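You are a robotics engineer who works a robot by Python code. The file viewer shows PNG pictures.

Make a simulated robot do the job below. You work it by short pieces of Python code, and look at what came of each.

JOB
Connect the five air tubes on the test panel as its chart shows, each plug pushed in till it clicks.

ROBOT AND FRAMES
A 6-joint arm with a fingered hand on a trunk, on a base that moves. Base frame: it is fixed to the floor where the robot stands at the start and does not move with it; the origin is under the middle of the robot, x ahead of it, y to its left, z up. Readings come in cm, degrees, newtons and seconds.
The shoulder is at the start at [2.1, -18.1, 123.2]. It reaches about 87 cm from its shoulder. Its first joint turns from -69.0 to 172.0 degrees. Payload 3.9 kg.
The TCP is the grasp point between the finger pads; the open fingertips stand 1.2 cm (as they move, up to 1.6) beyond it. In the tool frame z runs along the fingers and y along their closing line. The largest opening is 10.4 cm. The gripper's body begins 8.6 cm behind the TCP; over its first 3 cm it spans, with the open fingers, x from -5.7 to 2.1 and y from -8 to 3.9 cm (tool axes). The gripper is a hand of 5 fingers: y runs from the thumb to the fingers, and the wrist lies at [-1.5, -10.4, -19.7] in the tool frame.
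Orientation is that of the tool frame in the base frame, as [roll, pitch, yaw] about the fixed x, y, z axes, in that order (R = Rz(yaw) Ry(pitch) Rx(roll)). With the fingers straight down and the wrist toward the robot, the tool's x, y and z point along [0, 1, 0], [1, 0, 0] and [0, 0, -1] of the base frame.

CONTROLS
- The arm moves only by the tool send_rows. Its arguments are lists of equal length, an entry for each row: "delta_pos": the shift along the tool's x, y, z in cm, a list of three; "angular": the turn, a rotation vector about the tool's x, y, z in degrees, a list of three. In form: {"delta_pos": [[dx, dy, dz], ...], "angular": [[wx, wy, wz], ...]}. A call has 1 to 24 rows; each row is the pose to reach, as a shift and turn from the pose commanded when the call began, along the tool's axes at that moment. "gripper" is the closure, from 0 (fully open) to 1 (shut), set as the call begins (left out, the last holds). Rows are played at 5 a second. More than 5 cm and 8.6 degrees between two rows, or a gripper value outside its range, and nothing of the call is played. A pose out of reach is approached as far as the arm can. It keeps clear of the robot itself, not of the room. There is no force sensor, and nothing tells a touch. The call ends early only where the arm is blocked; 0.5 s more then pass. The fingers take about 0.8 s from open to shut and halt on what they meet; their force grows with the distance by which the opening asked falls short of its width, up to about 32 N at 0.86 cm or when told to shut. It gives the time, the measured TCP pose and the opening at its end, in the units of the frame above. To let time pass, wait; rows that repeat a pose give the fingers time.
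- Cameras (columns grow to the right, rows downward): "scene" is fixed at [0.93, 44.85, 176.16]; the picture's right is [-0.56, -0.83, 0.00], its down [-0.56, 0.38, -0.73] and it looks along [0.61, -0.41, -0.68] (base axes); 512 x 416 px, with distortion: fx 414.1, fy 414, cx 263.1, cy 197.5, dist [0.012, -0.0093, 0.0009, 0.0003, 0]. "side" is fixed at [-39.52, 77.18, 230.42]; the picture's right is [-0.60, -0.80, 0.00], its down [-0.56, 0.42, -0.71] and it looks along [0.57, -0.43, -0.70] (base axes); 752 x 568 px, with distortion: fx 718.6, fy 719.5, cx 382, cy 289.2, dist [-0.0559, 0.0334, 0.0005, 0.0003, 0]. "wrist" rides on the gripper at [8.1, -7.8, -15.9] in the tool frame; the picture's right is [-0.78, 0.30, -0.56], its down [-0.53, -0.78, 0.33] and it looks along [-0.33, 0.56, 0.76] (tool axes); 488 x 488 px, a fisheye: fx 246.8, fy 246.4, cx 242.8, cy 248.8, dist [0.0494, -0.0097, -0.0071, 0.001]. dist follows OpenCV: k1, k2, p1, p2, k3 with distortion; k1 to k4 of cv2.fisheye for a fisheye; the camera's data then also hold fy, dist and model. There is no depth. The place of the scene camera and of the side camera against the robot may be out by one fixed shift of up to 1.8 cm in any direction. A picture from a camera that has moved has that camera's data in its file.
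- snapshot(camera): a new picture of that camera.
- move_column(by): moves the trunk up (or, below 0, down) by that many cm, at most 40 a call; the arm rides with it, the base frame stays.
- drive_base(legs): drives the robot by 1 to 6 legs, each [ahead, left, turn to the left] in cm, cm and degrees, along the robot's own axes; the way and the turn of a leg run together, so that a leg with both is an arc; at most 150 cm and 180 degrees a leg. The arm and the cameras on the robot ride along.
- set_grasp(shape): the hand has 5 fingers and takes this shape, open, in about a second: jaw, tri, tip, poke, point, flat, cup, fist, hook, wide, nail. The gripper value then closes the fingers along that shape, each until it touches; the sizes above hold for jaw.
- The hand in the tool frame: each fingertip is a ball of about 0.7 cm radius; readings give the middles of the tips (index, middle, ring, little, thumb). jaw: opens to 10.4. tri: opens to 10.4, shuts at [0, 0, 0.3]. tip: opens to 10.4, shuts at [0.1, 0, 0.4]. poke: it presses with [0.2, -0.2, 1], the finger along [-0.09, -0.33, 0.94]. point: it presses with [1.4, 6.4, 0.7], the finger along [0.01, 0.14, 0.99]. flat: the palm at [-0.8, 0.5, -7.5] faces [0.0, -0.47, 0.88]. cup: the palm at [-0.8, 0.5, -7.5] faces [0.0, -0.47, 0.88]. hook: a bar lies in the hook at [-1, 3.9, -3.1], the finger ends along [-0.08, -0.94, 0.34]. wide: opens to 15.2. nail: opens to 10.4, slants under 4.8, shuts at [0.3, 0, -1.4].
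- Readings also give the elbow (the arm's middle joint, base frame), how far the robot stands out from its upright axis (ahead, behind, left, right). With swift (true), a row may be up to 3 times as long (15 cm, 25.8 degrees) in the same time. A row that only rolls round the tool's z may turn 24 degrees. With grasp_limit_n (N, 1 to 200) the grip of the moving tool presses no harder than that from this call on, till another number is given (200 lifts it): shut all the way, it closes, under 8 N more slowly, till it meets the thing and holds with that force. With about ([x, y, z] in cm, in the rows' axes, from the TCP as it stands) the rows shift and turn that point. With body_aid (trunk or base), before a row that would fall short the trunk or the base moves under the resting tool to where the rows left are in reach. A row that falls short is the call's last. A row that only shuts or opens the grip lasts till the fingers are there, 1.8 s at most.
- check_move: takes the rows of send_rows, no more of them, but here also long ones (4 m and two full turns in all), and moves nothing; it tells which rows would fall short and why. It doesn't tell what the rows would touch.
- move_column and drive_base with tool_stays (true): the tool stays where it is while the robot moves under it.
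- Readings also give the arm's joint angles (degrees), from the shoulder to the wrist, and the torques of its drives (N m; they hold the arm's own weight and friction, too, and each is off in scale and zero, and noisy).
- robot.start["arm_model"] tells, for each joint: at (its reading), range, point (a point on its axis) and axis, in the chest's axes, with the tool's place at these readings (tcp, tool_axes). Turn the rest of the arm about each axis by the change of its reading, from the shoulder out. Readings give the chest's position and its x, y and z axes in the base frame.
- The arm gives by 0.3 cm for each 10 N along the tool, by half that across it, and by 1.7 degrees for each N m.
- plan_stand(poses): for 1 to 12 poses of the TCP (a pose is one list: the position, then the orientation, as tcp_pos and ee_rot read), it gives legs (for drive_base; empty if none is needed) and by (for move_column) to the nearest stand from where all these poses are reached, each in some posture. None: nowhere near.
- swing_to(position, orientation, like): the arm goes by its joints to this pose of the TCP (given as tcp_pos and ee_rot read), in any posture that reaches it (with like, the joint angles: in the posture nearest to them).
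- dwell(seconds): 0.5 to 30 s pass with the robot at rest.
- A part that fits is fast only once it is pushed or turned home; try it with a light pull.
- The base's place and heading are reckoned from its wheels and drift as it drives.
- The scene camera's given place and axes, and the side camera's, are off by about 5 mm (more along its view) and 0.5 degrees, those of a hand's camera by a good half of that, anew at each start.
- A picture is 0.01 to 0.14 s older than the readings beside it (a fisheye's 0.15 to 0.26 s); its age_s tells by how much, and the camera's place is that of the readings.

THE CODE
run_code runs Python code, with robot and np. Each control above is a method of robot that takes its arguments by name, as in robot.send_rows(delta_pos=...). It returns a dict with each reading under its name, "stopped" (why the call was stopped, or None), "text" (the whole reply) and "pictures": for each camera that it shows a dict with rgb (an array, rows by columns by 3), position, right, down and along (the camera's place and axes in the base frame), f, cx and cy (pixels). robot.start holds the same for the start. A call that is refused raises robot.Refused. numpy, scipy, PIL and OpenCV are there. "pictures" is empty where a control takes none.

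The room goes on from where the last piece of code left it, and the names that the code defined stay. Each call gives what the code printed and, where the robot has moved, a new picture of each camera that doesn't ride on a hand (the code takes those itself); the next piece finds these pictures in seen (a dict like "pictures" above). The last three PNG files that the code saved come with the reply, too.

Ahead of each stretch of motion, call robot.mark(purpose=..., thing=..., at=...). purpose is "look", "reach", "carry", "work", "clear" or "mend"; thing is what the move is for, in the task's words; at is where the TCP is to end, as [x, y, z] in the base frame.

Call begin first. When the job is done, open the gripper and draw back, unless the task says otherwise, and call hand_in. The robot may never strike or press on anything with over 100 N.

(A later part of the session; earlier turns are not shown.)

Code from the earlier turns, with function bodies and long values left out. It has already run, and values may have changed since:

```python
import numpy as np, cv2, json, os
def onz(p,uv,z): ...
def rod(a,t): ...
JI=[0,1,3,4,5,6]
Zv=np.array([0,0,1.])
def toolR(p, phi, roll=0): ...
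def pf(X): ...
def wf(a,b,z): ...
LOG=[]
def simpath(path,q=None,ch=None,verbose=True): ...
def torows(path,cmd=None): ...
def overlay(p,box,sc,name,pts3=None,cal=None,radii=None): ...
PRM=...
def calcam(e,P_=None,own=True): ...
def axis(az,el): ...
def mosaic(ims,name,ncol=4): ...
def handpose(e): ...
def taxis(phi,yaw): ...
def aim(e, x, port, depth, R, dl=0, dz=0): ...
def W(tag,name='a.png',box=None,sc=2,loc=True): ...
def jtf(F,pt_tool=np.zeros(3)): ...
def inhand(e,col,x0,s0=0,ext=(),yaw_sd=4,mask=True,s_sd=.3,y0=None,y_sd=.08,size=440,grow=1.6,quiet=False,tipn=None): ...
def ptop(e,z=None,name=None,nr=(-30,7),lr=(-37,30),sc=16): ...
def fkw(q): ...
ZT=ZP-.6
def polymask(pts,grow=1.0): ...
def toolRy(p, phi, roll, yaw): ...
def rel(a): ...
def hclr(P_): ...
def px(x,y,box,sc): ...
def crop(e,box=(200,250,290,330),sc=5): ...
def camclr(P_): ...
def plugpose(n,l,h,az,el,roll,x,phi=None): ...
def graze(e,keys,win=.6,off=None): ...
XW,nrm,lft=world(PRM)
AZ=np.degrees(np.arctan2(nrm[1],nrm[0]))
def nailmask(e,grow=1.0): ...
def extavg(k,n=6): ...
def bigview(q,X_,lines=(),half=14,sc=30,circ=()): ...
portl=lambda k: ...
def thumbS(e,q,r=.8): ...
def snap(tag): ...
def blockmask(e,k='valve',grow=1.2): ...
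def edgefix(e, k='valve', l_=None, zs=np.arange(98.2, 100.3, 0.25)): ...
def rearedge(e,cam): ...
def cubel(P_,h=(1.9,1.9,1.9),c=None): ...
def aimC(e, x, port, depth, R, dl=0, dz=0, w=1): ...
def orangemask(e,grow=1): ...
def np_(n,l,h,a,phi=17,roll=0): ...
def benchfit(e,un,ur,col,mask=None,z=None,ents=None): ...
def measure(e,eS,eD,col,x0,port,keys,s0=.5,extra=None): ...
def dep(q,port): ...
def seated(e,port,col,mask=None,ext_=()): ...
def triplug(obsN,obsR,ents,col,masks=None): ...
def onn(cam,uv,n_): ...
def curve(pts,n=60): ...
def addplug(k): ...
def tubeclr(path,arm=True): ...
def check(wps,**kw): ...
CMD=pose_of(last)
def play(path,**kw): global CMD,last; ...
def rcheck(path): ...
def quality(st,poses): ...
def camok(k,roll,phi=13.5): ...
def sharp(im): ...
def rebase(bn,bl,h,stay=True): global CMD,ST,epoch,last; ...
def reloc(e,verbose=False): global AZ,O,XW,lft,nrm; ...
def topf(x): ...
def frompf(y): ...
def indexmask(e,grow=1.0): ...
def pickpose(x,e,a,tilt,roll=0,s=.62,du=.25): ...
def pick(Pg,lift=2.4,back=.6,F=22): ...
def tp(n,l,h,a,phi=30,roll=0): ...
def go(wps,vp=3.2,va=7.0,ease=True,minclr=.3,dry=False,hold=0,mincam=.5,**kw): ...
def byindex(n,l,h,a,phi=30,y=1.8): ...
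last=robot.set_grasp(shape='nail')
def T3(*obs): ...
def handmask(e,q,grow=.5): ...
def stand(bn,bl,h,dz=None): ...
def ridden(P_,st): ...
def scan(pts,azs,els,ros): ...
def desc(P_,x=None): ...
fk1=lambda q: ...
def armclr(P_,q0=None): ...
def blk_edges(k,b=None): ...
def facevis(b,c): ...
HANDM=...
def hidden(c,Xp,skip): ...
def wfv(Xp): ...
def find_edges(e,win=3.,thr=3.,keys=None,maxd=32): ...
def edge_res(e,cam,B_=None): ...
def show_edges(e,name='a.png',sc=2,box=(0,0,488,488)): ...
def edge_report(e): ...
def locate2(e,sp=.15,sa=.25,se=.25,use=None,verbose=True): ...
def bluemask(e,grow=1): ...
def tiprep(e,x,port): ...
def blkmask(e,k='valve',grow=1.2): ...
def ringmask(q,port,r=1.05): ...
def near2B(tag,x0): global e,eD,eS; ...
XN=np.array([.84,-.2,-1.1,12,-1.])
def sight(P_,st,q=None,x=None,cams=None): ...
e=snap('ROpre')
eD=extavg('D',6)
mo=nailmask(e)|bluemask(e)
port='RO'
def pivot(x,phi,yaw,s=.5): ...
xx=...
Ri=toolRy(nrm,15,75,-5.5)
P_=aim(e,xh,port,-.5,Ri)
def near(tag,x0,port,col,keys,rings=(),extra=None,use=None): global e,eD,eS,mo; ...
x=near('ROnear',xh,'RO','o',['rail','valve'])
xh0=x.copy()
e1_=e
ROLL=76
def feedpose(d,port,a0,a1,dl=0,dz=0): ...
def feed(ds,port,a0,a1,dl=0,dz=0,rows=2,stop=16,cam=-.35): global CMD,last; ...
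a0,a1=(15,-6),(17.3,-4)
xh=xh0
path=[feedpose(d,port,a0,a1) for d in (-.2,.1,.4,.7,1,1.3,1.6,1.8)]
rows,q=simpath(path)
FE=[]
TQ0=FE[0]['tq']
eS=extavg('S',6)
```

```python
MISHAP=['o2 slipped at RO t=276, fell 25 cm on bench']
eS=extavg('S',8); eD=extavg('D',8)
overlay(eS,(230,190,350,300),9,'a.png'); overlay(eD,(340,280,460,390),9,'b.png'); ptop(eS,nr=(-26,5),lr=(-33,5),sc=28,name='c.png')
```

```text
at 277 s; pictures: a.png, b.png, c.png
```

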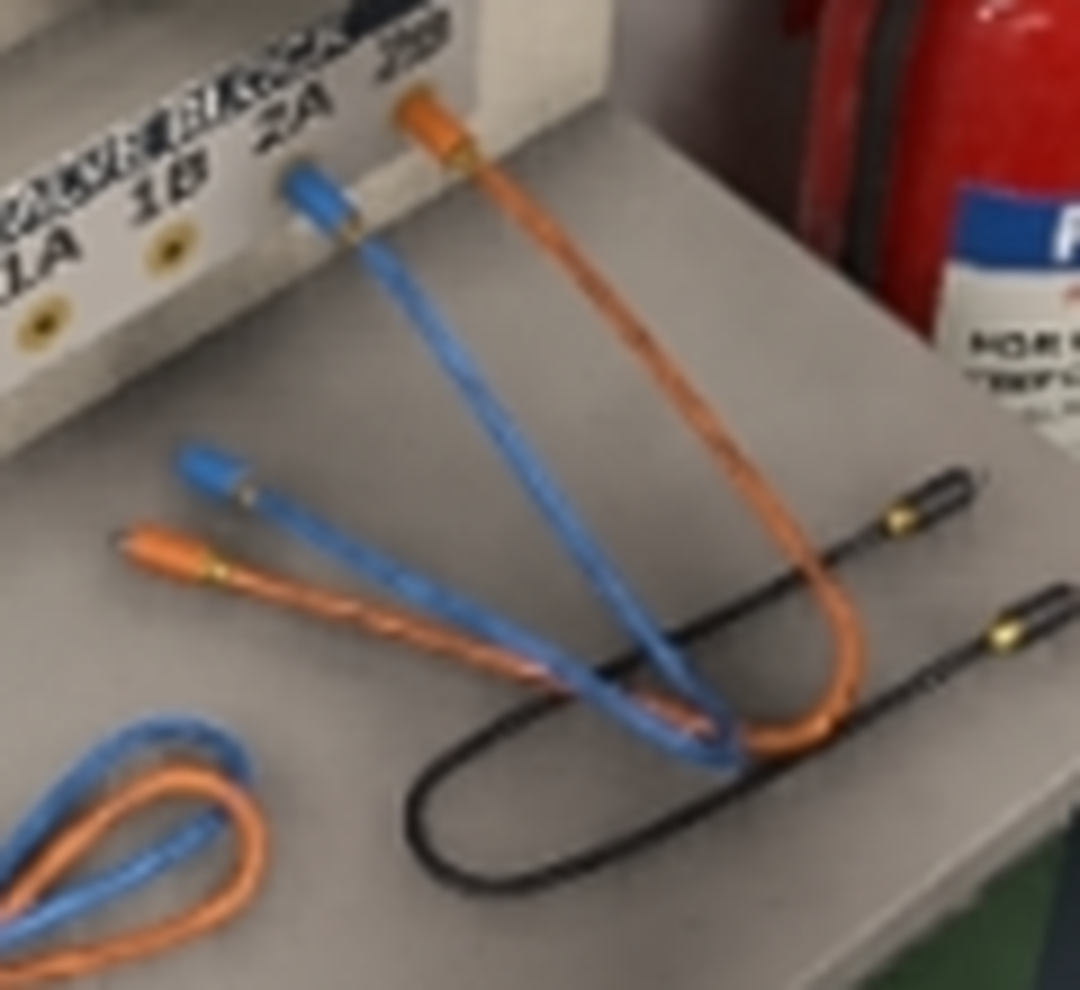

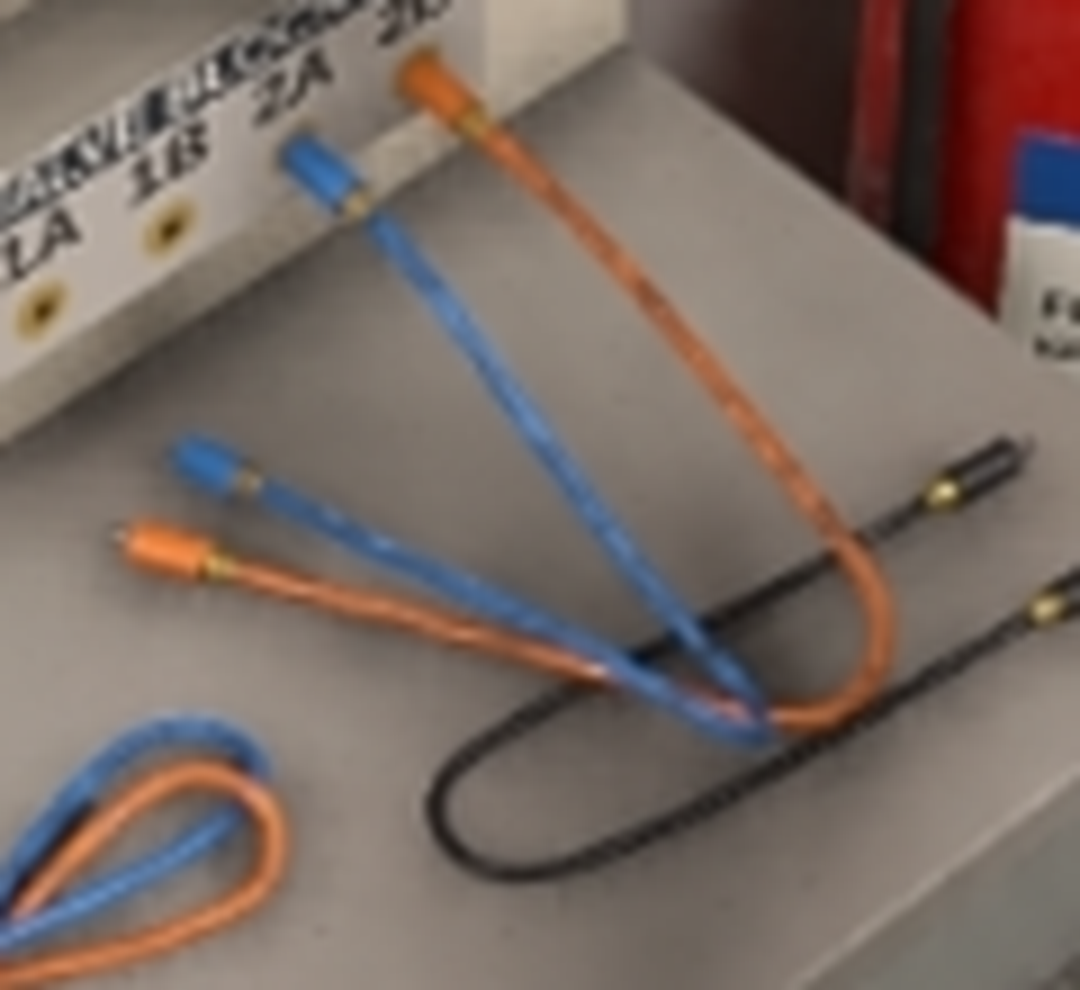

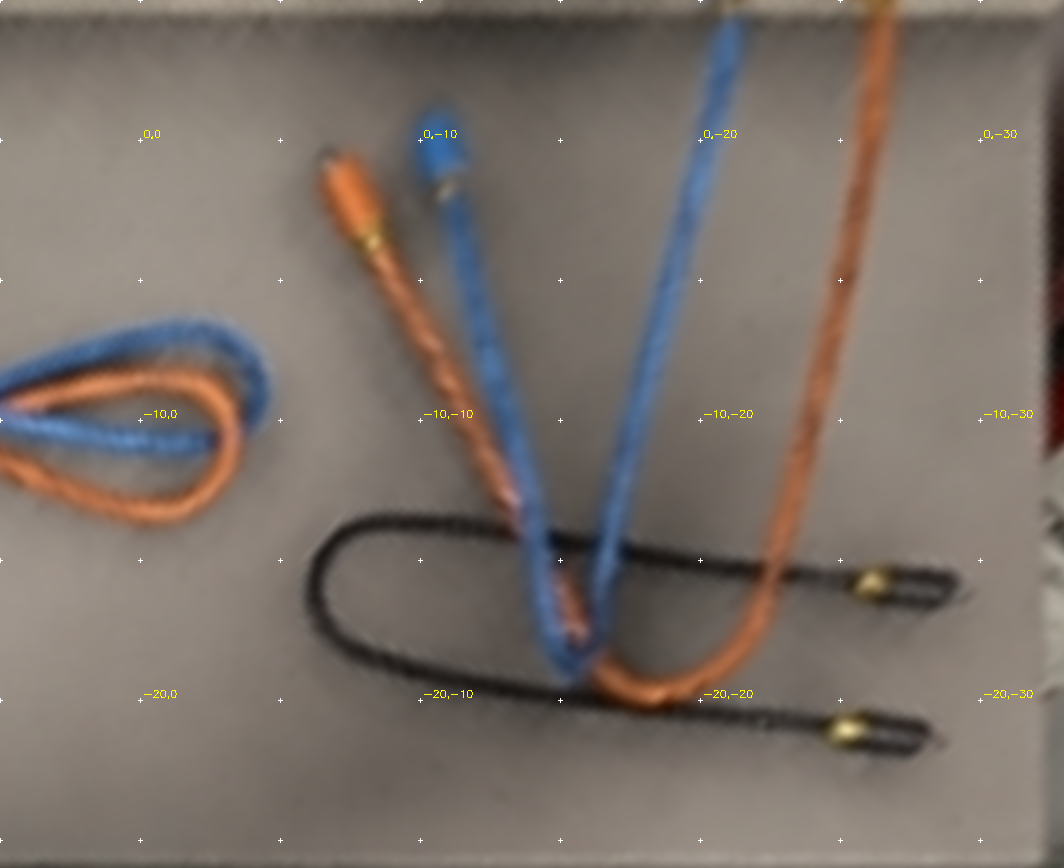

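```python
for q in LOG:
    t=q['tips']
    if t[0][1]-t[4][1]>2.6: print(q['i'],q['tag'],t[0],t[4],t[1])
t=robot.check_move(delta_pos=[[0,0,0]],angular=[[0,0,0]]); print(t['text'])
xo,ims=triplug([(eS,px(135,543,(230,190),9)),(eD,px(130,540,(340,280),9))],[(eS,px(205,565,(230,190),9)),(eD,px(205,562,(340,280),9))],[eS,eD],'o')
xb,ims2=triplug([(eS,px(185,460,(230,190),9)),(eD,px(180,455,(340,280),9))],[(eS,px(235,483,(230,190),9)),(eD,px(235,475,(340,280),9))],[eS,eD],'b')
mosaic(ims+ims2,'a.png')
```

```text
0 start [0.55 5.84 0.25] [ 0.03 -5.89  0.23] [-1.03  5.93  0.41]
1 start2 [0.04 5.81 0.3 ] [ 0.03 -5.89  0.23] [-0.88 -0.41 -4.14]
2 afterdrive [0.03 5.79 0.28] [ 0.01 -6.01  0.17] [-0.92 -0.37 -4.65]
3 swing [0.03 5.79 0.28] [ 0.01 -6.01  0.17] [-0.92 -0.37 -4.65]
4 swing2 [0.03 5.79 0.28] [ 0.01 -6.01  0.17] [-0.92 -0.37 -4.65]
5 pre_b1 [0.04 2.36 0.47] [ 0.01 -2.28  0.36] [-0.92 -0.37 -4.65]
6 pre_b1b [0.04 2.36 0.47] [ 0.01 -2.28  0.36] [-0.92 -0.37 -4.65]
7 pre_b1c [-0.02  2.67  0.34] [-0.04 -2.65  0.21] [-0.92 -0.37 -4.65]
8 grasp_b1 [-0.15  2.1   0.33] [-0.14 -2.02  0.31] [-0.92 -0.37 -4.65]
17 pre_b2 [0.05 2.4  0.41] [-0.01 -2.45  0.24] [-0.9  -0.35 -4.67]
22 pre_b2_2 [0.06 1.88 0.37] [-0.03 -1.97  0.32] [-0.95 -0.34 -4.69]
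23 down_b2 [0.06 1.88 0.37] [ 0.17 -2.1   0.29] [-0.95 -0.34 -4.69]
29 nail [ 0.27  1.46 -1.42] [ 0.32 -1.45 -1.46] [-0.9  -0.34 -4.75]
30 pre_b2 [0.07 1.81 0.49] [ 0.03 -1.85  0.3 ] [-0.9  -0.34 -4.75]
31 seat_b2 [-0.07  1.74  0.24] [ 0.09 -1.84  0.31] [-0.9  -0.34 -4.75]
35 rel1 [0.07 2.21 0.39] [-0.06 -2.48  0.29] [-0.86 -0.41 -4.71]
36 edge2 [0.8  5.81 0.27] [-0.01 -5.91  0.17] [-0.94  5.52  0.48]
37 edge3 [0.71 5.93 0.38] [-0.01 -5.91  0.17] [-0.85  5.9   0.43]
38 edge4 [0.71 2.47 0.3 ] [-0.02 -2.54  0.25] [-0.91  2.48  0.34]
39 edge5 [0.71 2.47 0.3 ] [-0.02 -2.54  0.25] [-0.91  2.48  0.34]
41 nail1 [ 0.27  1.87 -1.41] [ 0.26 -1.85 -1.54] [-0.85 -0.43 -4.74]
42 nail2 [ 0.27  1.87 -1.41] [ 0.26 -1.85 -1.54] [-0.85 -0.43 -4.74]
83 lay2 [ 0.09  1.92 -1.39] [ 0.16 -2.09 -1.54] [-0.88 -0.47 -4.83]
84 g0 [ 0.09  1.92 -1.39] [ 0.16 -2.09 -1.54] [-0.88 -0.47 -4.83]
101 after2A [ 0.2   2.16 -1.28] [ 0.28 -2.06 -1.5 ] [-0.79 -0.28 -4.74]
102 pre_b1n [ 0.2   2.16 -1.28] [ 0.28 -2.06 -1.5 ] [-0.79 -0.28 -4.74]
103 ep3 [ 0.2   2.16 -1.28] [ 0.28 -2.06 -1.5 ] [-0.79 -0.28 -4.74]
104 pre_o1 [ 0.2   1.77 -1.4 ] [ 0.31 -1.81 -1.59] [-0.76 -0.35 -4.69]
105 g0 [ 0.24  1.62 -1.4 ] [ 0.31 -1.81 -1.59] [-0.76 -0.35 -4.69]
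109 seat_o1t [-0.06  1.67  0.37] [-0.03 -1.91  0.24] [-0.84 -0.34 -4.62]
111 pre_o1n [ 0.22  1.96 -1.43] [ 0.22 -2.02 -1.46] [-0.89 -0.39 -4.68]
112 pre_o1n2 [ 0.22  1.96 -1.43] [ 0.22 -2.02 -1.46] [-0.89 -0.39 -4.68]
113 g0 [ 0.22  1.96 -1.43] [ 0.22 -2.02 -1.46] [-0.89 -0.39 -4.68]
140 2Bafter [ 0.25  2.03 -1.42] [ 0.31 -1.99 -1.41] [-0.91 -0.45 -4.8 ]
141 pre_o2 [ 0.31  1.83 -1.36] [ 0.35 -1.94 -1.54] [-0.93 -0.39 -4.68]
142 o2a [ 0.31  1.83 -1.36] [ 0.35 -1.94 -1.54] [-0.93 -0.39 -4.68]
143 o2b [ 0.31  1.83 -1.36] [ 0.35 -1.94 -1.54] [-0.93 -0.39 -4.68]
every row is in reach
fingertips at the last pose, as now bent (base frame): [[65.7, 0.7, 111.1], [63.9, -2.7, 112.8], [62.1, -3.1, 113.4], [60.9, -3.4, 113.6], [65.6, 0.8, 112.0]]
plug n,l,h [-1.74 -7.92  0.27] dir 28.5 el 1.9 len0 2.3
plug n,l,h [ -0.23 -10.96   0.41] dir 7.0 el -10.5 len0 2.6
at 277 s; pictures: scene, side, a.png
```

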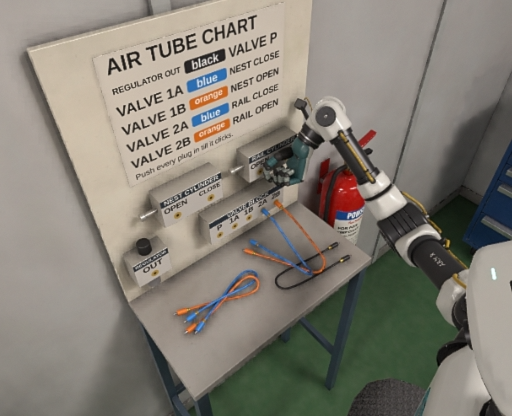

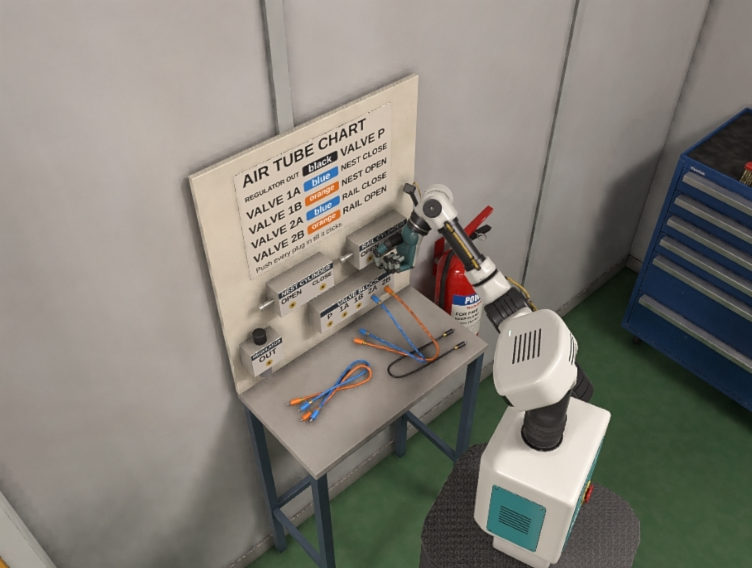

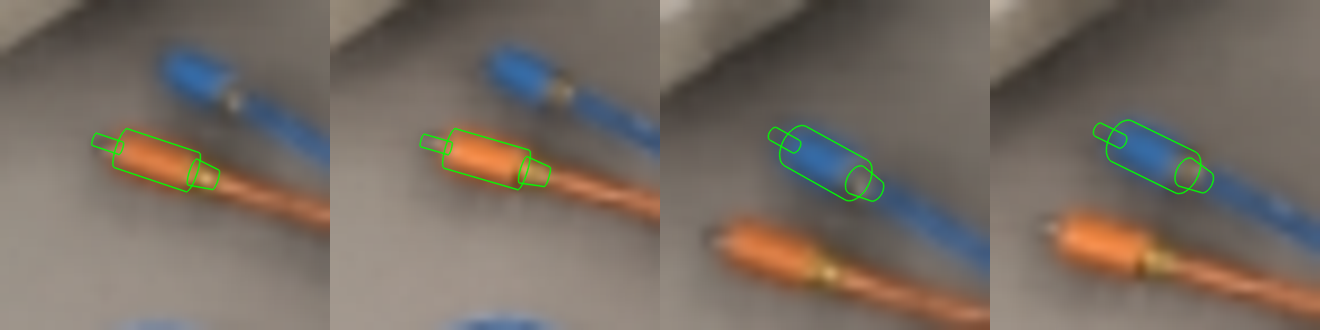

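```python
TUBES={'b1up':curve([(-3.2,-14.4,11.2),(-8,-14.2,10.5),(-14,-13.6,8),(-20,-13,4.5)]),'b1lo':curve([(-2.4,-10.7,1.8),(-10,-11.3,4.5),(-18,-12.5,7)]),'o1up':curve([(-3.2,-19.2,11.2),(-9,-19.3,10),(-16,-19,7),(-21,-17,3)])}
w=[plugpose(-5.5,-12.5,24.5,3,8,70,XN),plugpose(-6,-8,19,12,22,42,XN),np_(-5.5,-5,11,20,28,14),np_(-3.6,-4.9,7.2,20,26,4)]
path=check(w,vp=2.8); rcheck(path)
robot.mark(purpose='mend',thing='fallen orange plug',at=[float(v) for v in w[-1][0]])
n1,n2=5,10; GT={}
for seg,g in ((path[:n1],.54),(path[n1:n2],.4),(path[n2:]+[path[-1]],.25)):
    play(seg,gripper=g,grasp_limit_n=200); GT[g]=np.array(last['fingertips'])
e=W('pre_o2b'); eS=extavg('S',4); eD=extavg('D',4)
```

```text
q_end [ 30.   1.  89. -32. -91.  90.] err 0.00 armclr 6.7 handclr 1.0 smin 5.2 maxstep 16 margin 5
rows 14 cam ('panel', np.float64(0.72))
cam ('panel', np.float64(0.72)) tubes {'b1up': (2.6, 10, 17), 'b1lo': (3.5, 13, 19), 'o1up': (6.9, 8, 13)}
check: every row is in reach | fingertips at the last pose, as now bent (base frame): [[63.2, 9.5, 93.2], [60.5, 8.7, 96.3], [58.6, 8.1, 96.3], [57.5, 7.7, 96.3], [62.6, 10.2, 93.3]]
t 278.3 stop None tcp [ 60.88   4.87 107.25] err(n,l,z) [-0.   -0.09 -0.1 ] rot err [-0.07 -0.2   0.08] gap 4.81 tips [0.18, 3.11, -1.45] [0.14, -3.2, -1.43]
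   q [30.7, 52.8, 0.0, 108.2, 68.7, -97.5, 130.0] tq [11.47, 11.14, 0.84, 3.67, -0.69, 0.55, 0.15]
t 279.7 stop None tcp [61.03  8.95 98.5 ] err(n,l,z) [ 0.   -0.17 -0.18] rot err [ 0.14 -0.07  0.06] gap 6.21 tips [0.04, 3.75, -0.33] [-0.01, -3.91, -0.39]
   q [31.3, 14.0, 0.0, 106.8, -0.8, -108.7, 97.6] tq [13.3, 3.48, 0.71, 5.32, -0.94, 0.48, 0.16]
t 280.7 stop None tcp [63.19  9.99 91.88] err(n,l,z) [-0.07 -0.23 -0.01] rot err [0.11 0.08 0.27] gap 7.69 tips [0.04, 4.59, 0.42] [0.02, -4.68, 0.33]
   q [29.9, 1.2, 0.0, 89.8, -31.2, -91.4, 89.1] tq [14.51, 1.16, 0.72, 7.22, -1.32, 0.47, 0.17]
locate ['P', '1A', '1B'] res px 0.11 corr [-0.16 -0.01  0.37  0.35  0.06 -0.19] hand-cmd(n,l,z) [-0.26 -0.11  0.32] [0.47 0.15 0.08]
at 281 s; pictures: scene, side, a.png
```

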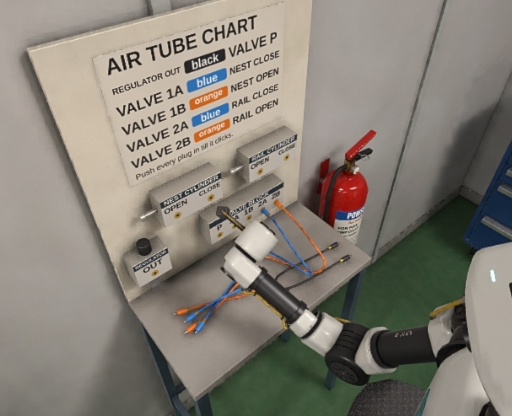

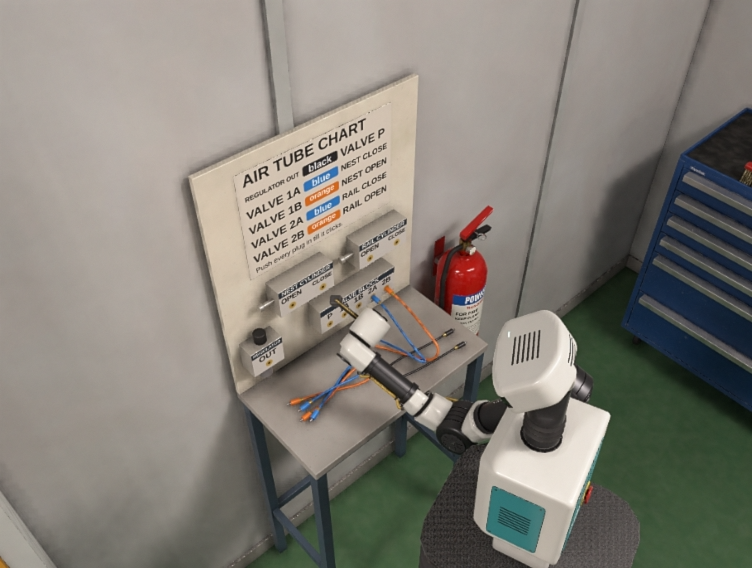

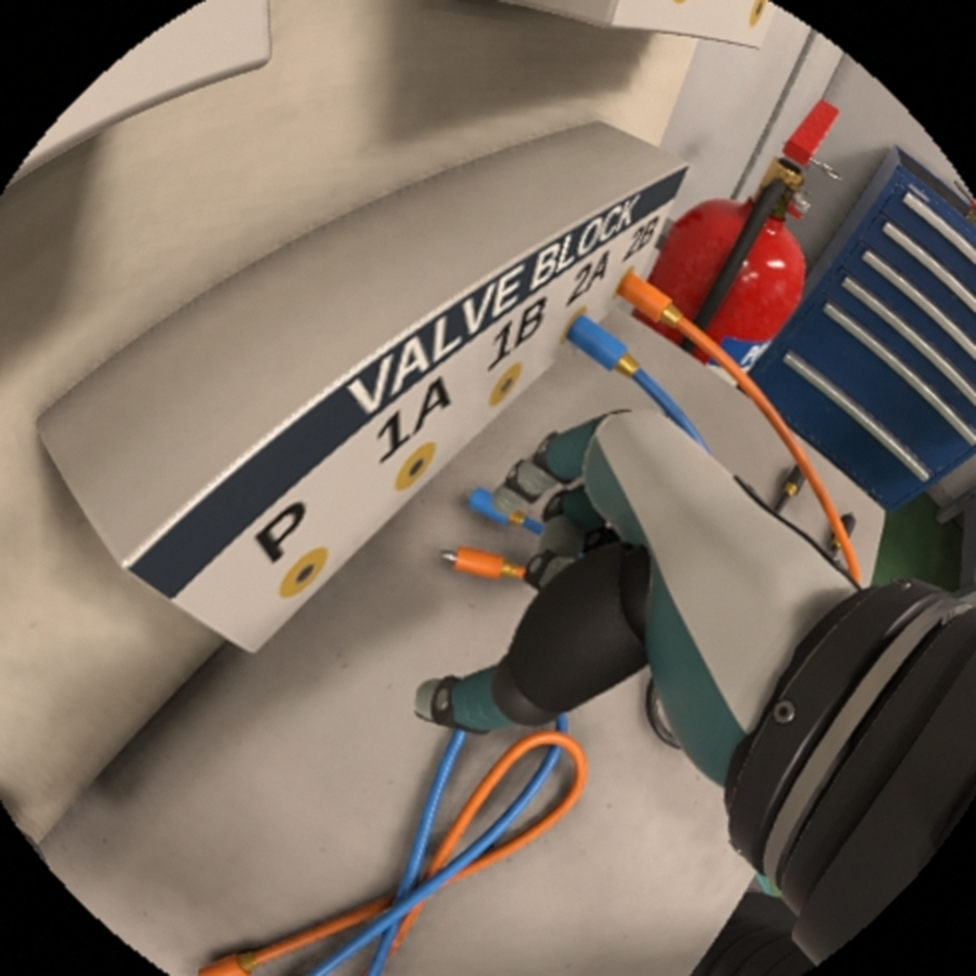

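```python
e=W('pre_o2c')
xo,ims=benchfit(e,(456/2-.5,559/2-.5),(502/2-.5,568/2-.5),'o',mask=bluemask(e)|HANDM&False)
xb,ims2=triplug([(eS if False else eS0,px(185,460,(230,190),9)),(e,(473/2-.5,498/2-.5))],[(eS0,px(235,483,(230,190),9)),(e,(505/2-.5,513/2-.5))],[e,eS0],'b',{e['tag']:polymask(np.array([(492,500),(520,460),(560,480),(515,515),(498,512)])/2,1)}) if 'eS0' in globals() else (None,[])
ce=calcam(e); print([ (pf(np.ravel(onz(ce,np.array(u)/2-.5,ZT+h_)))[:2]).round(2) for u,h_ in (((474,499),.55),((505,513),1.5),((540,528),2.6))])
mosaic(ims+[cv2.resize(crop(e,(210,230,290,310),5),ims[0].shape[1::-1])],'a.png')
```

```text
locate ['P', '1A', '1B'] res px 0.04 corr [-0.16  0.02  0.36  0.22  0.05 -0.18] hand-cmd(n,l,z) [-0.26 -0.13  0.32] [0.33 0.14 0.08]
plug n,l,h [-1.89 -7.79  0.64] dir 28.6 el 2.6
[array([  0.7 , -10.65]), array([ -1.3 , -10.64]), array([ -3.36, -10.61])]
at 281 s; pictures: a.png
```

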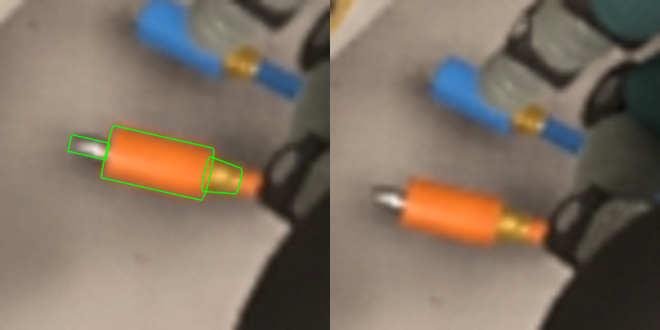

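```python
for win in (3,2): find_edges(e,win,keys=['valve','rail']); edge_report(e); locate2(e,se=.35,sp=.25)
edge_report(e); print(np.sqrt(np.diag(e['cov'])).round(2))
for tg in ('pre_o2','o2b'):
    q=[q for q in LOG if q['tag']==tg][0]
    for win in (3,2): find_edges(q,win,keys=['valve']); locate2(q,se=.35,sp=.25,verbose=win==2)
xo,ims=benchfit(e,(456/2-.5,559/2-.5),(502/2-.5,568/2-.5),'o',mask=bluemask(e))
print(last['chest position'],last['trunk travel left (down, up)'])
```

```text
pre_o2c {'valveFR': (7, -0.1), 'valveRT': (8, -1.7), 'valveFL': (14, -0.05), 'valveLT': (8, 2.0), 'valveFB': (39, -0.3), 'valveFT': (47, 0.2), 'railLB': (2, 2.5), 'railFB': (13, -0.0)}
locate2 ['P', '1A', '1B'] corr [-0.16 -0.09  0.45  0.66  0.21 -0.04] hand-cmd(n,l,z) [-0.29 -0.09  0.36] [0.77 0.29 0.22]
pre_o2c {'valveFR': (11, 0.1), 'valveRT': (8, -0.8), 'valveFL': (14, -0.05), 'valveLT': (7, 1.7), 'valveFB': (38, -0.2), 'valveFT': (45, 0.0), 'railFB': (12, 0.3)}
locate2 ['P', '1A', '1B'] corr [-0.15 -0.08  0.45  0.62  0.24 -0.06] hand-cmd(n,l,z) [-0.29 -0.09  0.36] [0.73 0.32 0.21]
pre_o2c {'valveFR': (11, 0.07), 'valveRT': (8, -0.82), 'valveFL': (14, -0.08), 'valveLT': (7, 1.68), 'valveFB': (38, -0.19), 'valveFT': (45, -0.04), 'railFB': (12, 0.3)}
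[0.03 0.03 0.03 0.12 0.11 0.05]
locate2 ['P', '1A', '1B'] corr [-0.1   0.21 -0.03  0.03  0.23  0.04] hand-cmd(n,l,z) [-0.15  0.   -0.08] [0.24 0.14 0.02]
locate2 ['P', '1A', '1B'] corr [-0.08  0.28 -0.07 -0.01  0.08  0.  ] hand-cmd(n,l,z) [-0.05 -0.05 -0.  ] [0.16 0.27 0.19]
plug n,l,h [-1.92 -7.71  0.64] dir 29.0 el 3.3
[-4.13, 15.75, 123.54] [-33.8, 11.9]
at 281 s; pictures: none, as the robot has not moved
```

```python
eref=[q for q in LOG if q['tag']=='o2b'][0]; OFFH=handpose(eref)[0]-eref['cmd'][0]
Rp=toolR(axis(rel(27),0),24,8); lf=axis(rel(27+90),0); ti=GT[.25][0]
T0=wf(-1.25,-9.03,ZT+.95); PI=lambda T_:(T_-Rp@ti-OFFH,Rp)
wps=[PI(T0+2.2*Zv-.6*axis(rel(27),0)),PI(T0),PI(T0+.3*lf),PI(T0+3.3*lf)]
print([pf(w[0]+w[1]@GT[.25][4]).round(1)-[0,0,ZT] for w in wps]); path=check(wps,vp=1.3)
robot.mark(purpose='mend',thing='fallen orange plug',at=[float(v) for v in wps[-1][0]])
go(wps[:2],vp=1.6,hold=1); ea=snap('plow0'); go(wps[2:],vp=1.2,hold=2)
e=W('plow1'); mosaic([crop(q,(170,200,330,380),4) for q in (ea,e)],'a.png')
```

```text
[array([-5.8 , -1.2 ,  4.48]), array([-5.3 , -1.  ,  2.28]), array([-5.4 , -0.7 ,  2.28]), array([-6.8 ,  2.  ,  2.28])]
q_end [ 26.   0.  90. -26. -88.  86.] err 0.00 armclr 8.3 handclr 1.9 smin 10.5 maxstep 5 margin 23
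rows 8 cam ('nest', np.float64(3.45))
cam ('nest', np.float64(3.45)) tubes {'b1up': (2.1, 2, 8), 'b1lo': (0.1, 4, 19), 'o1up': (7.2, 2, 7)}
q_end [ 27.   5.  89. -21. -88.  86.] err 0.00 armclr 8.3 handclr 1.9 smin 10.5 maxstep 5 margin 24
rows 6 cam ('nest', np.float64(3.45))
t 282.4 stop None tcp [63.18  9.55 87.93] err(n,l,z) [ 0.03 -0.27 -0.16] rot err [-0.06  0.02  0.18] gap 7.69 tips [0.04, 4.59, 0.42] [0.02, -4.68, 0.33]
   q [26.9, 5.2, 0.0, 89.4, -20.9, -87.9, 85.5] tq [13.77, 2.45, 0.69, 7.11, -1.15, 0.44, 0.07]
q_end [ 27.   0.  90. -26. -89.  85.] err 0.00 armclr 8.3 handclr 2.8 smin 10.6 maxstep 2 margin 23
rows 7 cam ('nest', np.float64(3.68))
t 284.0 stop None tcp [61.37 12.26 88.04] err(n,l,z) [ 0.01 -0.33 -0.05] rot err [0.02 0.07 0.02] gap 7.69 tips [0.04, 4.59, 0.42] [0.02, -4.68, 0.33]
   q [26.2, 0.0, 0.0, 90.8, -26.2, -88.8, 85.4] tq [14.29, 1.27, 0.6, 6.74, -1.07, 0.39, 0.05]
locate ['P', '1A', '1B'] res px 0.01 corr [-0.09  0.18 -0.   -0.09  0.02 -0.01] hand-cmd(n,l,z) [-0.07 -0.16 -0.04] [-0.07  0.09  0.01]
at 284 s; pictures: scene, side, a.png
```

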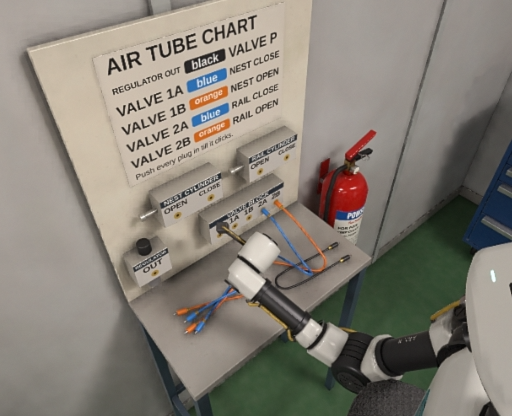

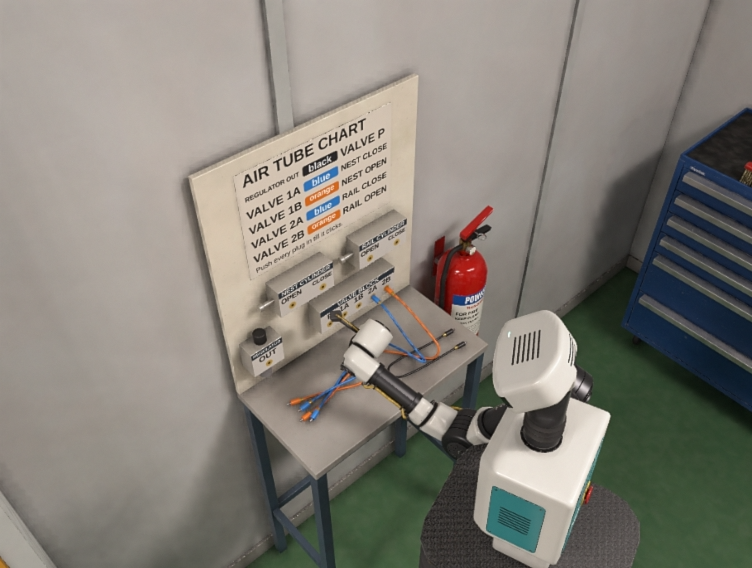

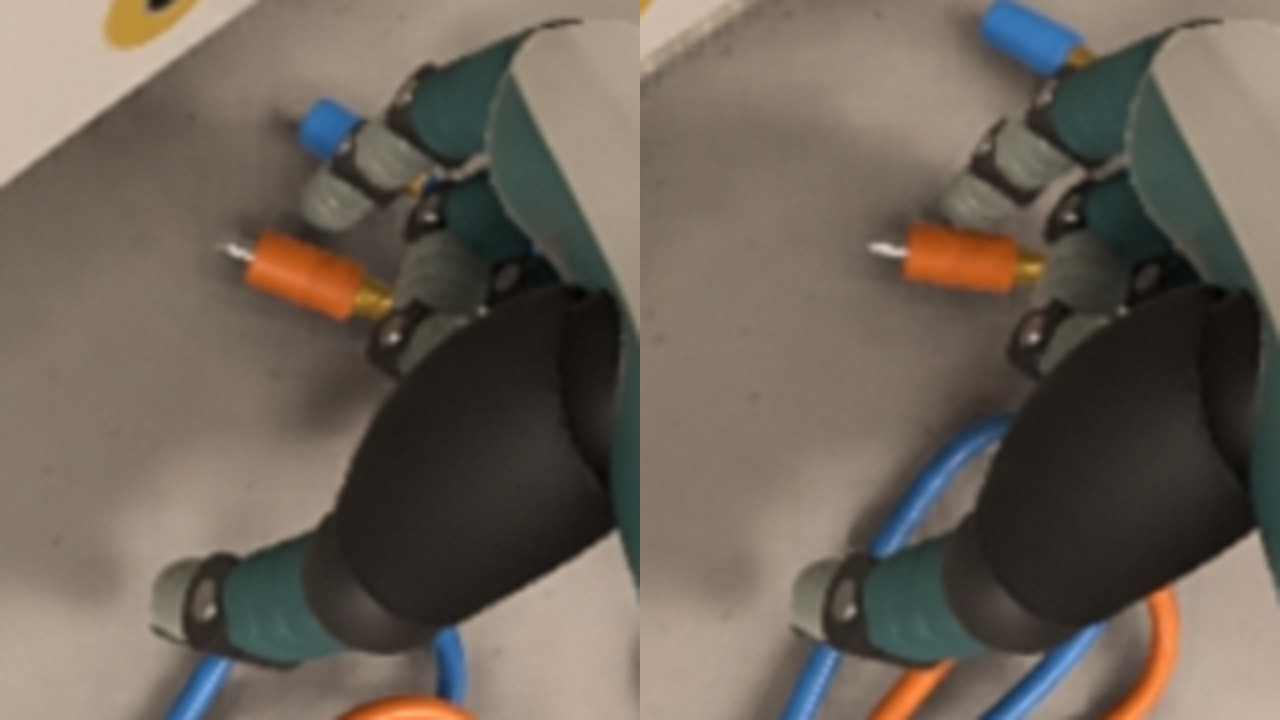

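```python
xo,ims=benchfit(e,px(905-640,252,(170,200),4),px(1013-640,265,(170,200),4),'o',mask=bluemask(e)|polymask([px(x_-640,y_,(170,200),4) for x_,y_ in [(940,215),(950,170),(1010,170),(1010,215),(975,228)]],.5)|polymask([px(x_-640,y_,(170,200),4) for x_,y_ in [(1046,220),(1100,220),(1100,320),(1030,320),(1046,280)]],.5))
azo=(xo[3]-AZ+180)%360-180
Pg=pickpose(xo,e,azo,23,roll=3,s=.62,du=.05)
wps=[(CMD[0]+1.3*Zv-1.6*lf,CMD[1]),(Pg[0]+2.6*Zv,Pg[1])]
path=check(wps,vp=1.5); hclr(Pg)
play(path[:3]); play(path[3:]+[path[-1]]*2,gripper=.78)
e=W('pre_o2d',box=(150,220,330,400),sc=5)
```

```text
plug n,l,h [-3.35 -5.28  0.61] dir 41.3 el 2.7
q_end [ 24.   7.  93. -16. -82.  72.] err 0.00 armclr 7.9 handclr 2.2 smin 10.2 maxstep 5 margin 24
rows 6 cam ('nest', np.float64(4.51))
cam ('nest', np.float64(4.51)) tubes {'b1up': (1.8, 5, 4), 'b1lo': (0.6, 4, 19), 'o1up': (6.7, 5, 8)}
table 11 0.29 [-6.66 -2.47 87.41]
t 285.1 stop None tcp [62.34 10.72 88.87] err(n,l,z) [ 0.02 -0.27 -0.09] rot err [ 0.22 -0.3   0.13] gap 7.69 tips [0.04, 4.59, 0.42] [0.02, -4.68, 0.33]
   q [26.3, 3.4, 0.0, 92.1, -22.3, -88.2, 81.8] tq [13.88, 1.22, 0.98, 6.52, -1.19, 0.55, 0.15]
t 286.6 stop None tcp [63.08  9.31 87.84] err(n,l,z) [ 0.14 -0.39 -0.09] rot err [ 0.05  0.16 -0.22] gap 2.2 tips [0.33, 1.54, -1.46] [0.18, -1.77, -1.57]
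   q [23.5, 7.5, 0.0, 93.5, -16.2, -82.0, 72.2] tq [13.06, 2.63, 0.48, 6.81, -1.18, 0.43, 0.12]
locate ['P', '1A', '1B'] res px 0.01 corr [-0.2   0.2   0.02 -0.07  0.05  0.22] hand-cmd(n,l,z) [-0.02 -0.18 -0.06] [-0.02  0.21 -0.  ]
at 287 s; pictures: scene, side, a.png
```

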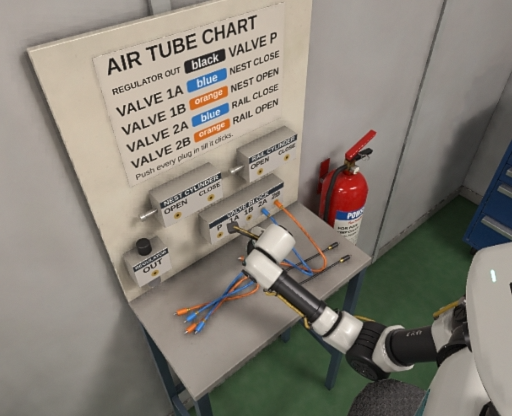

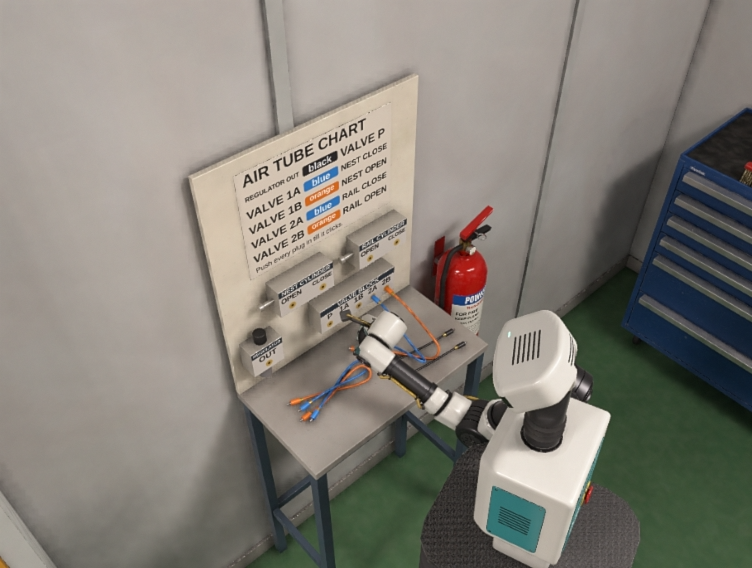

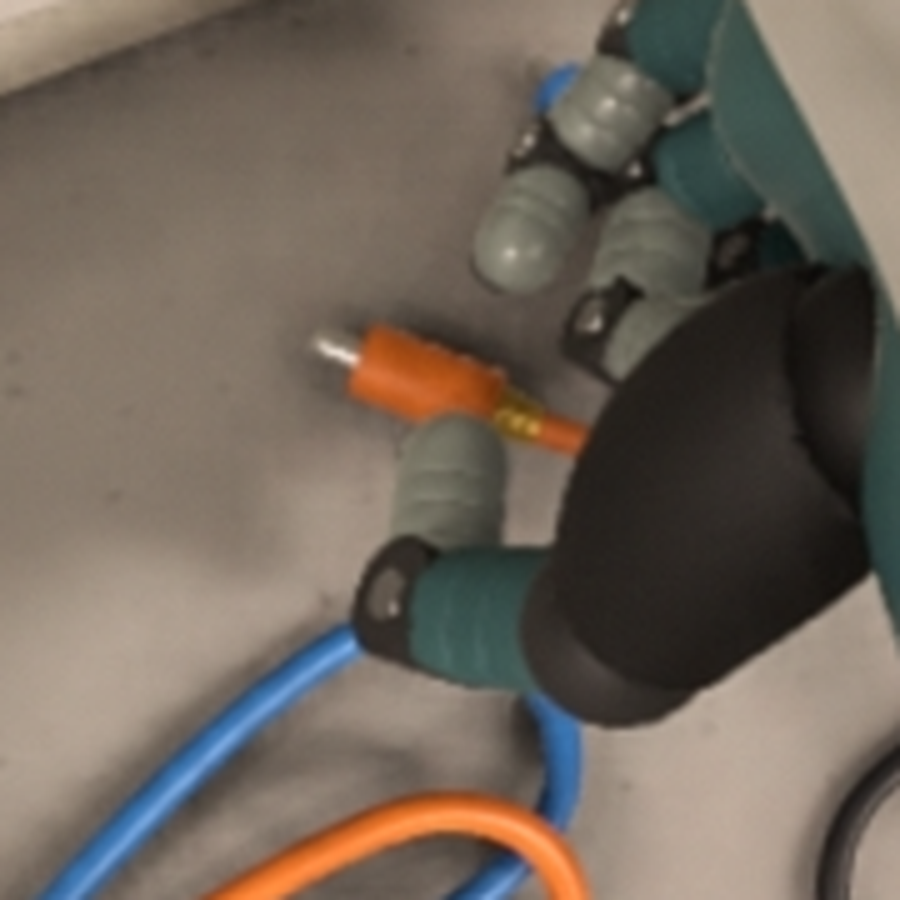

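```python
xo,ims=benchfit(e,px(362,358,(150,220),5),px(497,405,(150,220),5),'o',mask=bluemask(e)|nailmask(e))
azo=(xo[3]-AZ+180)%360-180; a_=axis(rel(azo),0)
Pg=pickpose(xo,e,azo,23,roll=3,s=.62,du=.03)
wps=[(Pg[0]+1.2*a_+.7*Zv,Pg[1]),(Pg[0]+.9*a_+.2*Zv,Pg[1]),(Pg[0]+.15*Zv,Pg[1]),Pg]
robot.mark(purpose='reach',thing='second plug of the orange tube',at=[float(v) for v in Pg[0]])
tq0=np.array(last['joint torques']); go(wps,vp=1.0,minclr=-.2,hold=2)
e=W('o2e',box=(150,220,330,400),sc=5)
xo,ims=benchfit(e,px(380,318,(150,220),5),px(530,365,(150,220),5),'o',mask=nailmask(e,1.2)|bluemask(e))
hp_,hR=handpose(e); print('tips h',[(hp_+hR@t)[2]-ZT for t in e['tips'][[0,4]]], 'dtq',(np.array(last['joint torques'])-tq0)[JI],jtf(Zv))
Pg2=pickpose(xo,e,azo,23,roll=3,s=.62,du=0); dv=Pg2[0]-CMD[0]; print('off',dv@a_,dv@np.cross(Zv,a_),dv[2])
```

```text
plug n,l,h [-3.34 -5.35  0.6 ] dir 41.0 el 0.2
q_end [ 22.   7.  90. -17. -77.  74.] err 0.00 armclr 6.5 handclr 0.3 smin 10.3 maxstep 2 margin 29
rows 8 cam ('valve', np.float64(5.0))
t 288.5 stop None tcp [62.93  9.31 85.43] err(n,l,z) [ 0.04 -0.32  0.09] rot err [-0.09 -0.19 -0.08] gap 2.27 tips [0.33, 1.82, -1.43] [0.33, -1.98, -1.53]
   q [21.9, 6.9, 0.0, 90.6, -17.5, -77.7, 74.1] tq [11.02, 3.24, 0.88, 5.44, -0.97, -0.15, 0.01]
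locate ['P', '1A', '1B'] res px 0.01 corr [-0.03  0.21 -0.02  0.    0.01 -0.02] hand-cmd(n,l,z) [ 0.02 -0.11  0.06] [-0.08 -0.18 -0.11]
plug n,l,h [-3.33 -5.34  0.59] dir 40.1 el 0.1
tips h [np.float64(0.6454002990572576), np.float64(0.9145340675659526)] dtq [-2.04  0.61 -1.37  0.21 -0.58 -0.11] [ 0.55  0.14  0.41 -0.1   0.12  0.02]
off -0.06657948446977228 -0.001164933290304683 -0.17223084107484965
at 289 s; pictures: scene, side, a.png
```

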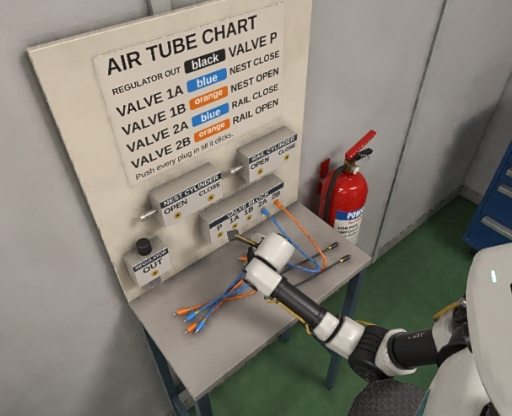

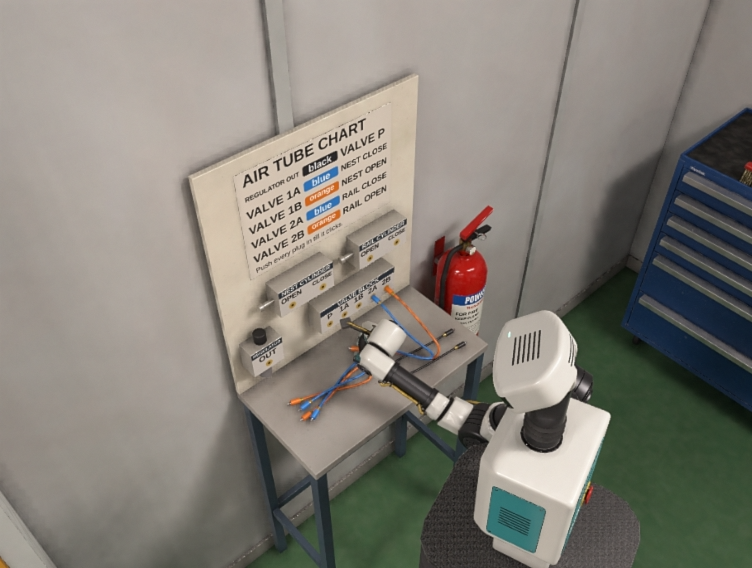

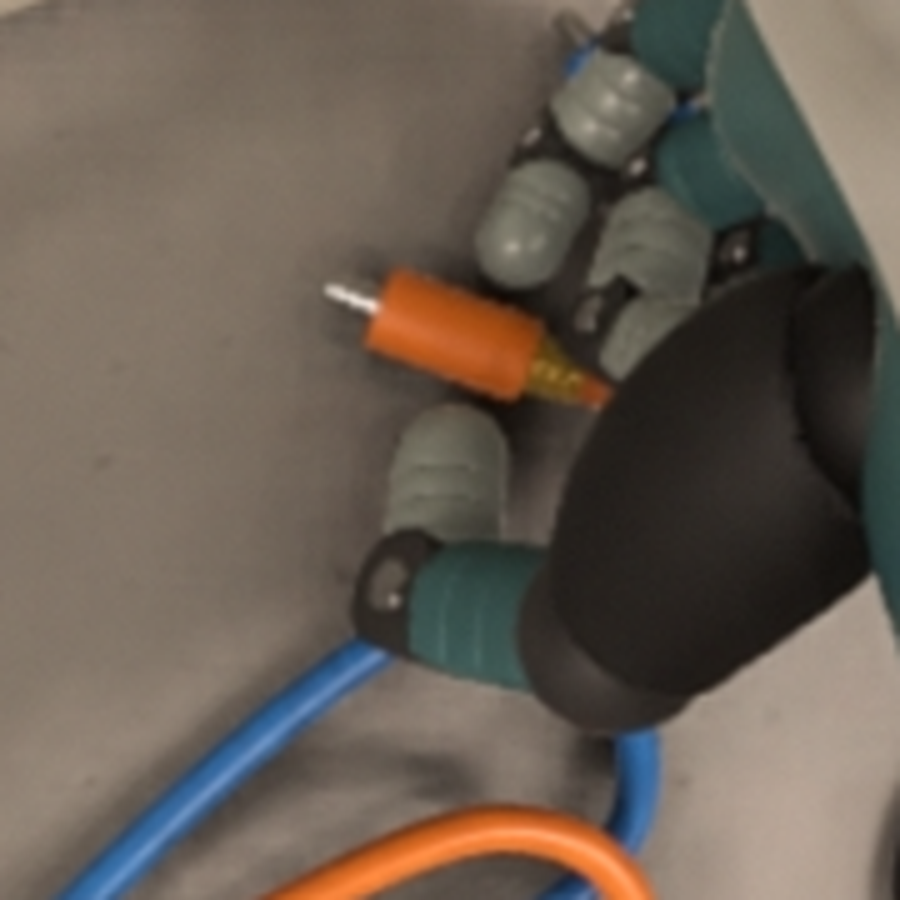

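```python
ti=CMD[0]+CMD[1]@e['tips'][0]; Rr=rod(a_,np.radians(-3.2)); P2=(ti+Rr@(CMD[0]-ti)+.03*Zv,Rr@CMD[1])
play([P2]*2); print('dtq',(np.array(last['joint torques'])-tq0)[JI]); ea=snap('g0')
play([CMD],gripper=1.0,grasp_limit_n=5); eb=snap('g5')
p0,R0=CMD; up=lambda t:(p0+t*2.4*Zv-t*t*.6*nrm,R0)
def offs(ed,col,x0=np.array([.75,-.2,-1.15,21,-1.]),extra=None):
    mo=nailmask(ed)
    if col!='b': mo=mo|bluemask(ed)
    if col!='o': mo=mo|orangemask(ed)
    if extra is not None: mo=mo|extra
    x=x0.copy()
    for i in range(2): x,ims=inhand(ed,col,x,s0=.55,mask=mo,yaw_sd=1.5,s_sd=1)
    return x,ims
if np.linalg.norm(eb['tips'][0]-eb['tips'][4])>1.9:
    play([up(0),up(.3),up(.65),up(1),up(1),up(1)],gripper=1.0,grasp_limit_n=22); ed=snap('glift'); mosaic([crop(q) for q in (ea,eb,ed)],'a.png')
    x,ims=offs(eb,'o'); x,ims=offs(ed,'o')
```

```text
t 289.1 stop None tcp [62.93  9.32 85.48] err(n,l,z) [-0.02 -0.25  0.21] rot err [ 0.32  0.29 -0.28] gap 2.25 tips [0.18, 1.89, -1.32] [0.31, -1.9, -1.55]
   q [21.1, 5.9, 0.0, 90.6, -20.9, -75.8, 74.1] tq [10.05, 1.45, 0.81, 5.01, -0.79, 0.15, -0.03]
dtq [-3.01 -1.18 -1.8   0.39 -0.28 -0.15]
t 290.6 stop None tcp [62.83  9.41 85.28] err(n,l,z) [-0.11 -0.15  0.01] rot err [ 0.32  0.29 -0.28] gap 0.59 tips [0.38, 0.79, -1.33] [0.4, -1.33, -1.5]
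   q [21.0, 5.9, 0.0, 90.5, -21.0, -75.6, 74.2] tq [10.75, 2.2, 0.99, 5.44, -1.19, 0.18, 0.02]
t 292.0 stop None tcp [62.29  9.22 87.57] err(n,l,z) [-0.06 -0.29 -0.1 ] rot err [ 0.12  0.22 -0.26] gap 0.37 tips [0.48, 0.65, -1.29] [0.25, -1.39, -1.52]
   q [21.4, 5.8, 0.0, 94.5, -20.8, -79.6, 72.5] tq [13.21, 1.98, 0.81, 6.76, -1.19, 0.57, 0.09]
g5 C [ 0.75 -0.3  -1.02] phi 28.3 yaw -0.0 s 0.51 off [-0.08 -0.03  0.16] tip [ 2.6  -0.3  -0.02] rms 1.12
g5 C [ 0.73 -0.28 -0.98] phi 28.4 yaw 0.0 s 0.51 off [-0.1  -0.01  0.19] tip [ 2.58 -0.28  0.02] rms 1.13
glift C [ 0.76 -0.33 -1.03] phi 25.4 yaw 0.1 s 0.52 off [-0.07  0.04  0.15] tip [ 2.66 -0.33 -0.13] rms 1.09
glift C [ 0.76 -0.33 -1.02] phi 25.4 yaw 0.1 s 0.52 off [-0.08  0.04  0.16] tip [ 2.65 -0.32 -0.12] rms 1.09
at 292 s; pictures: scene, side, a.png
```

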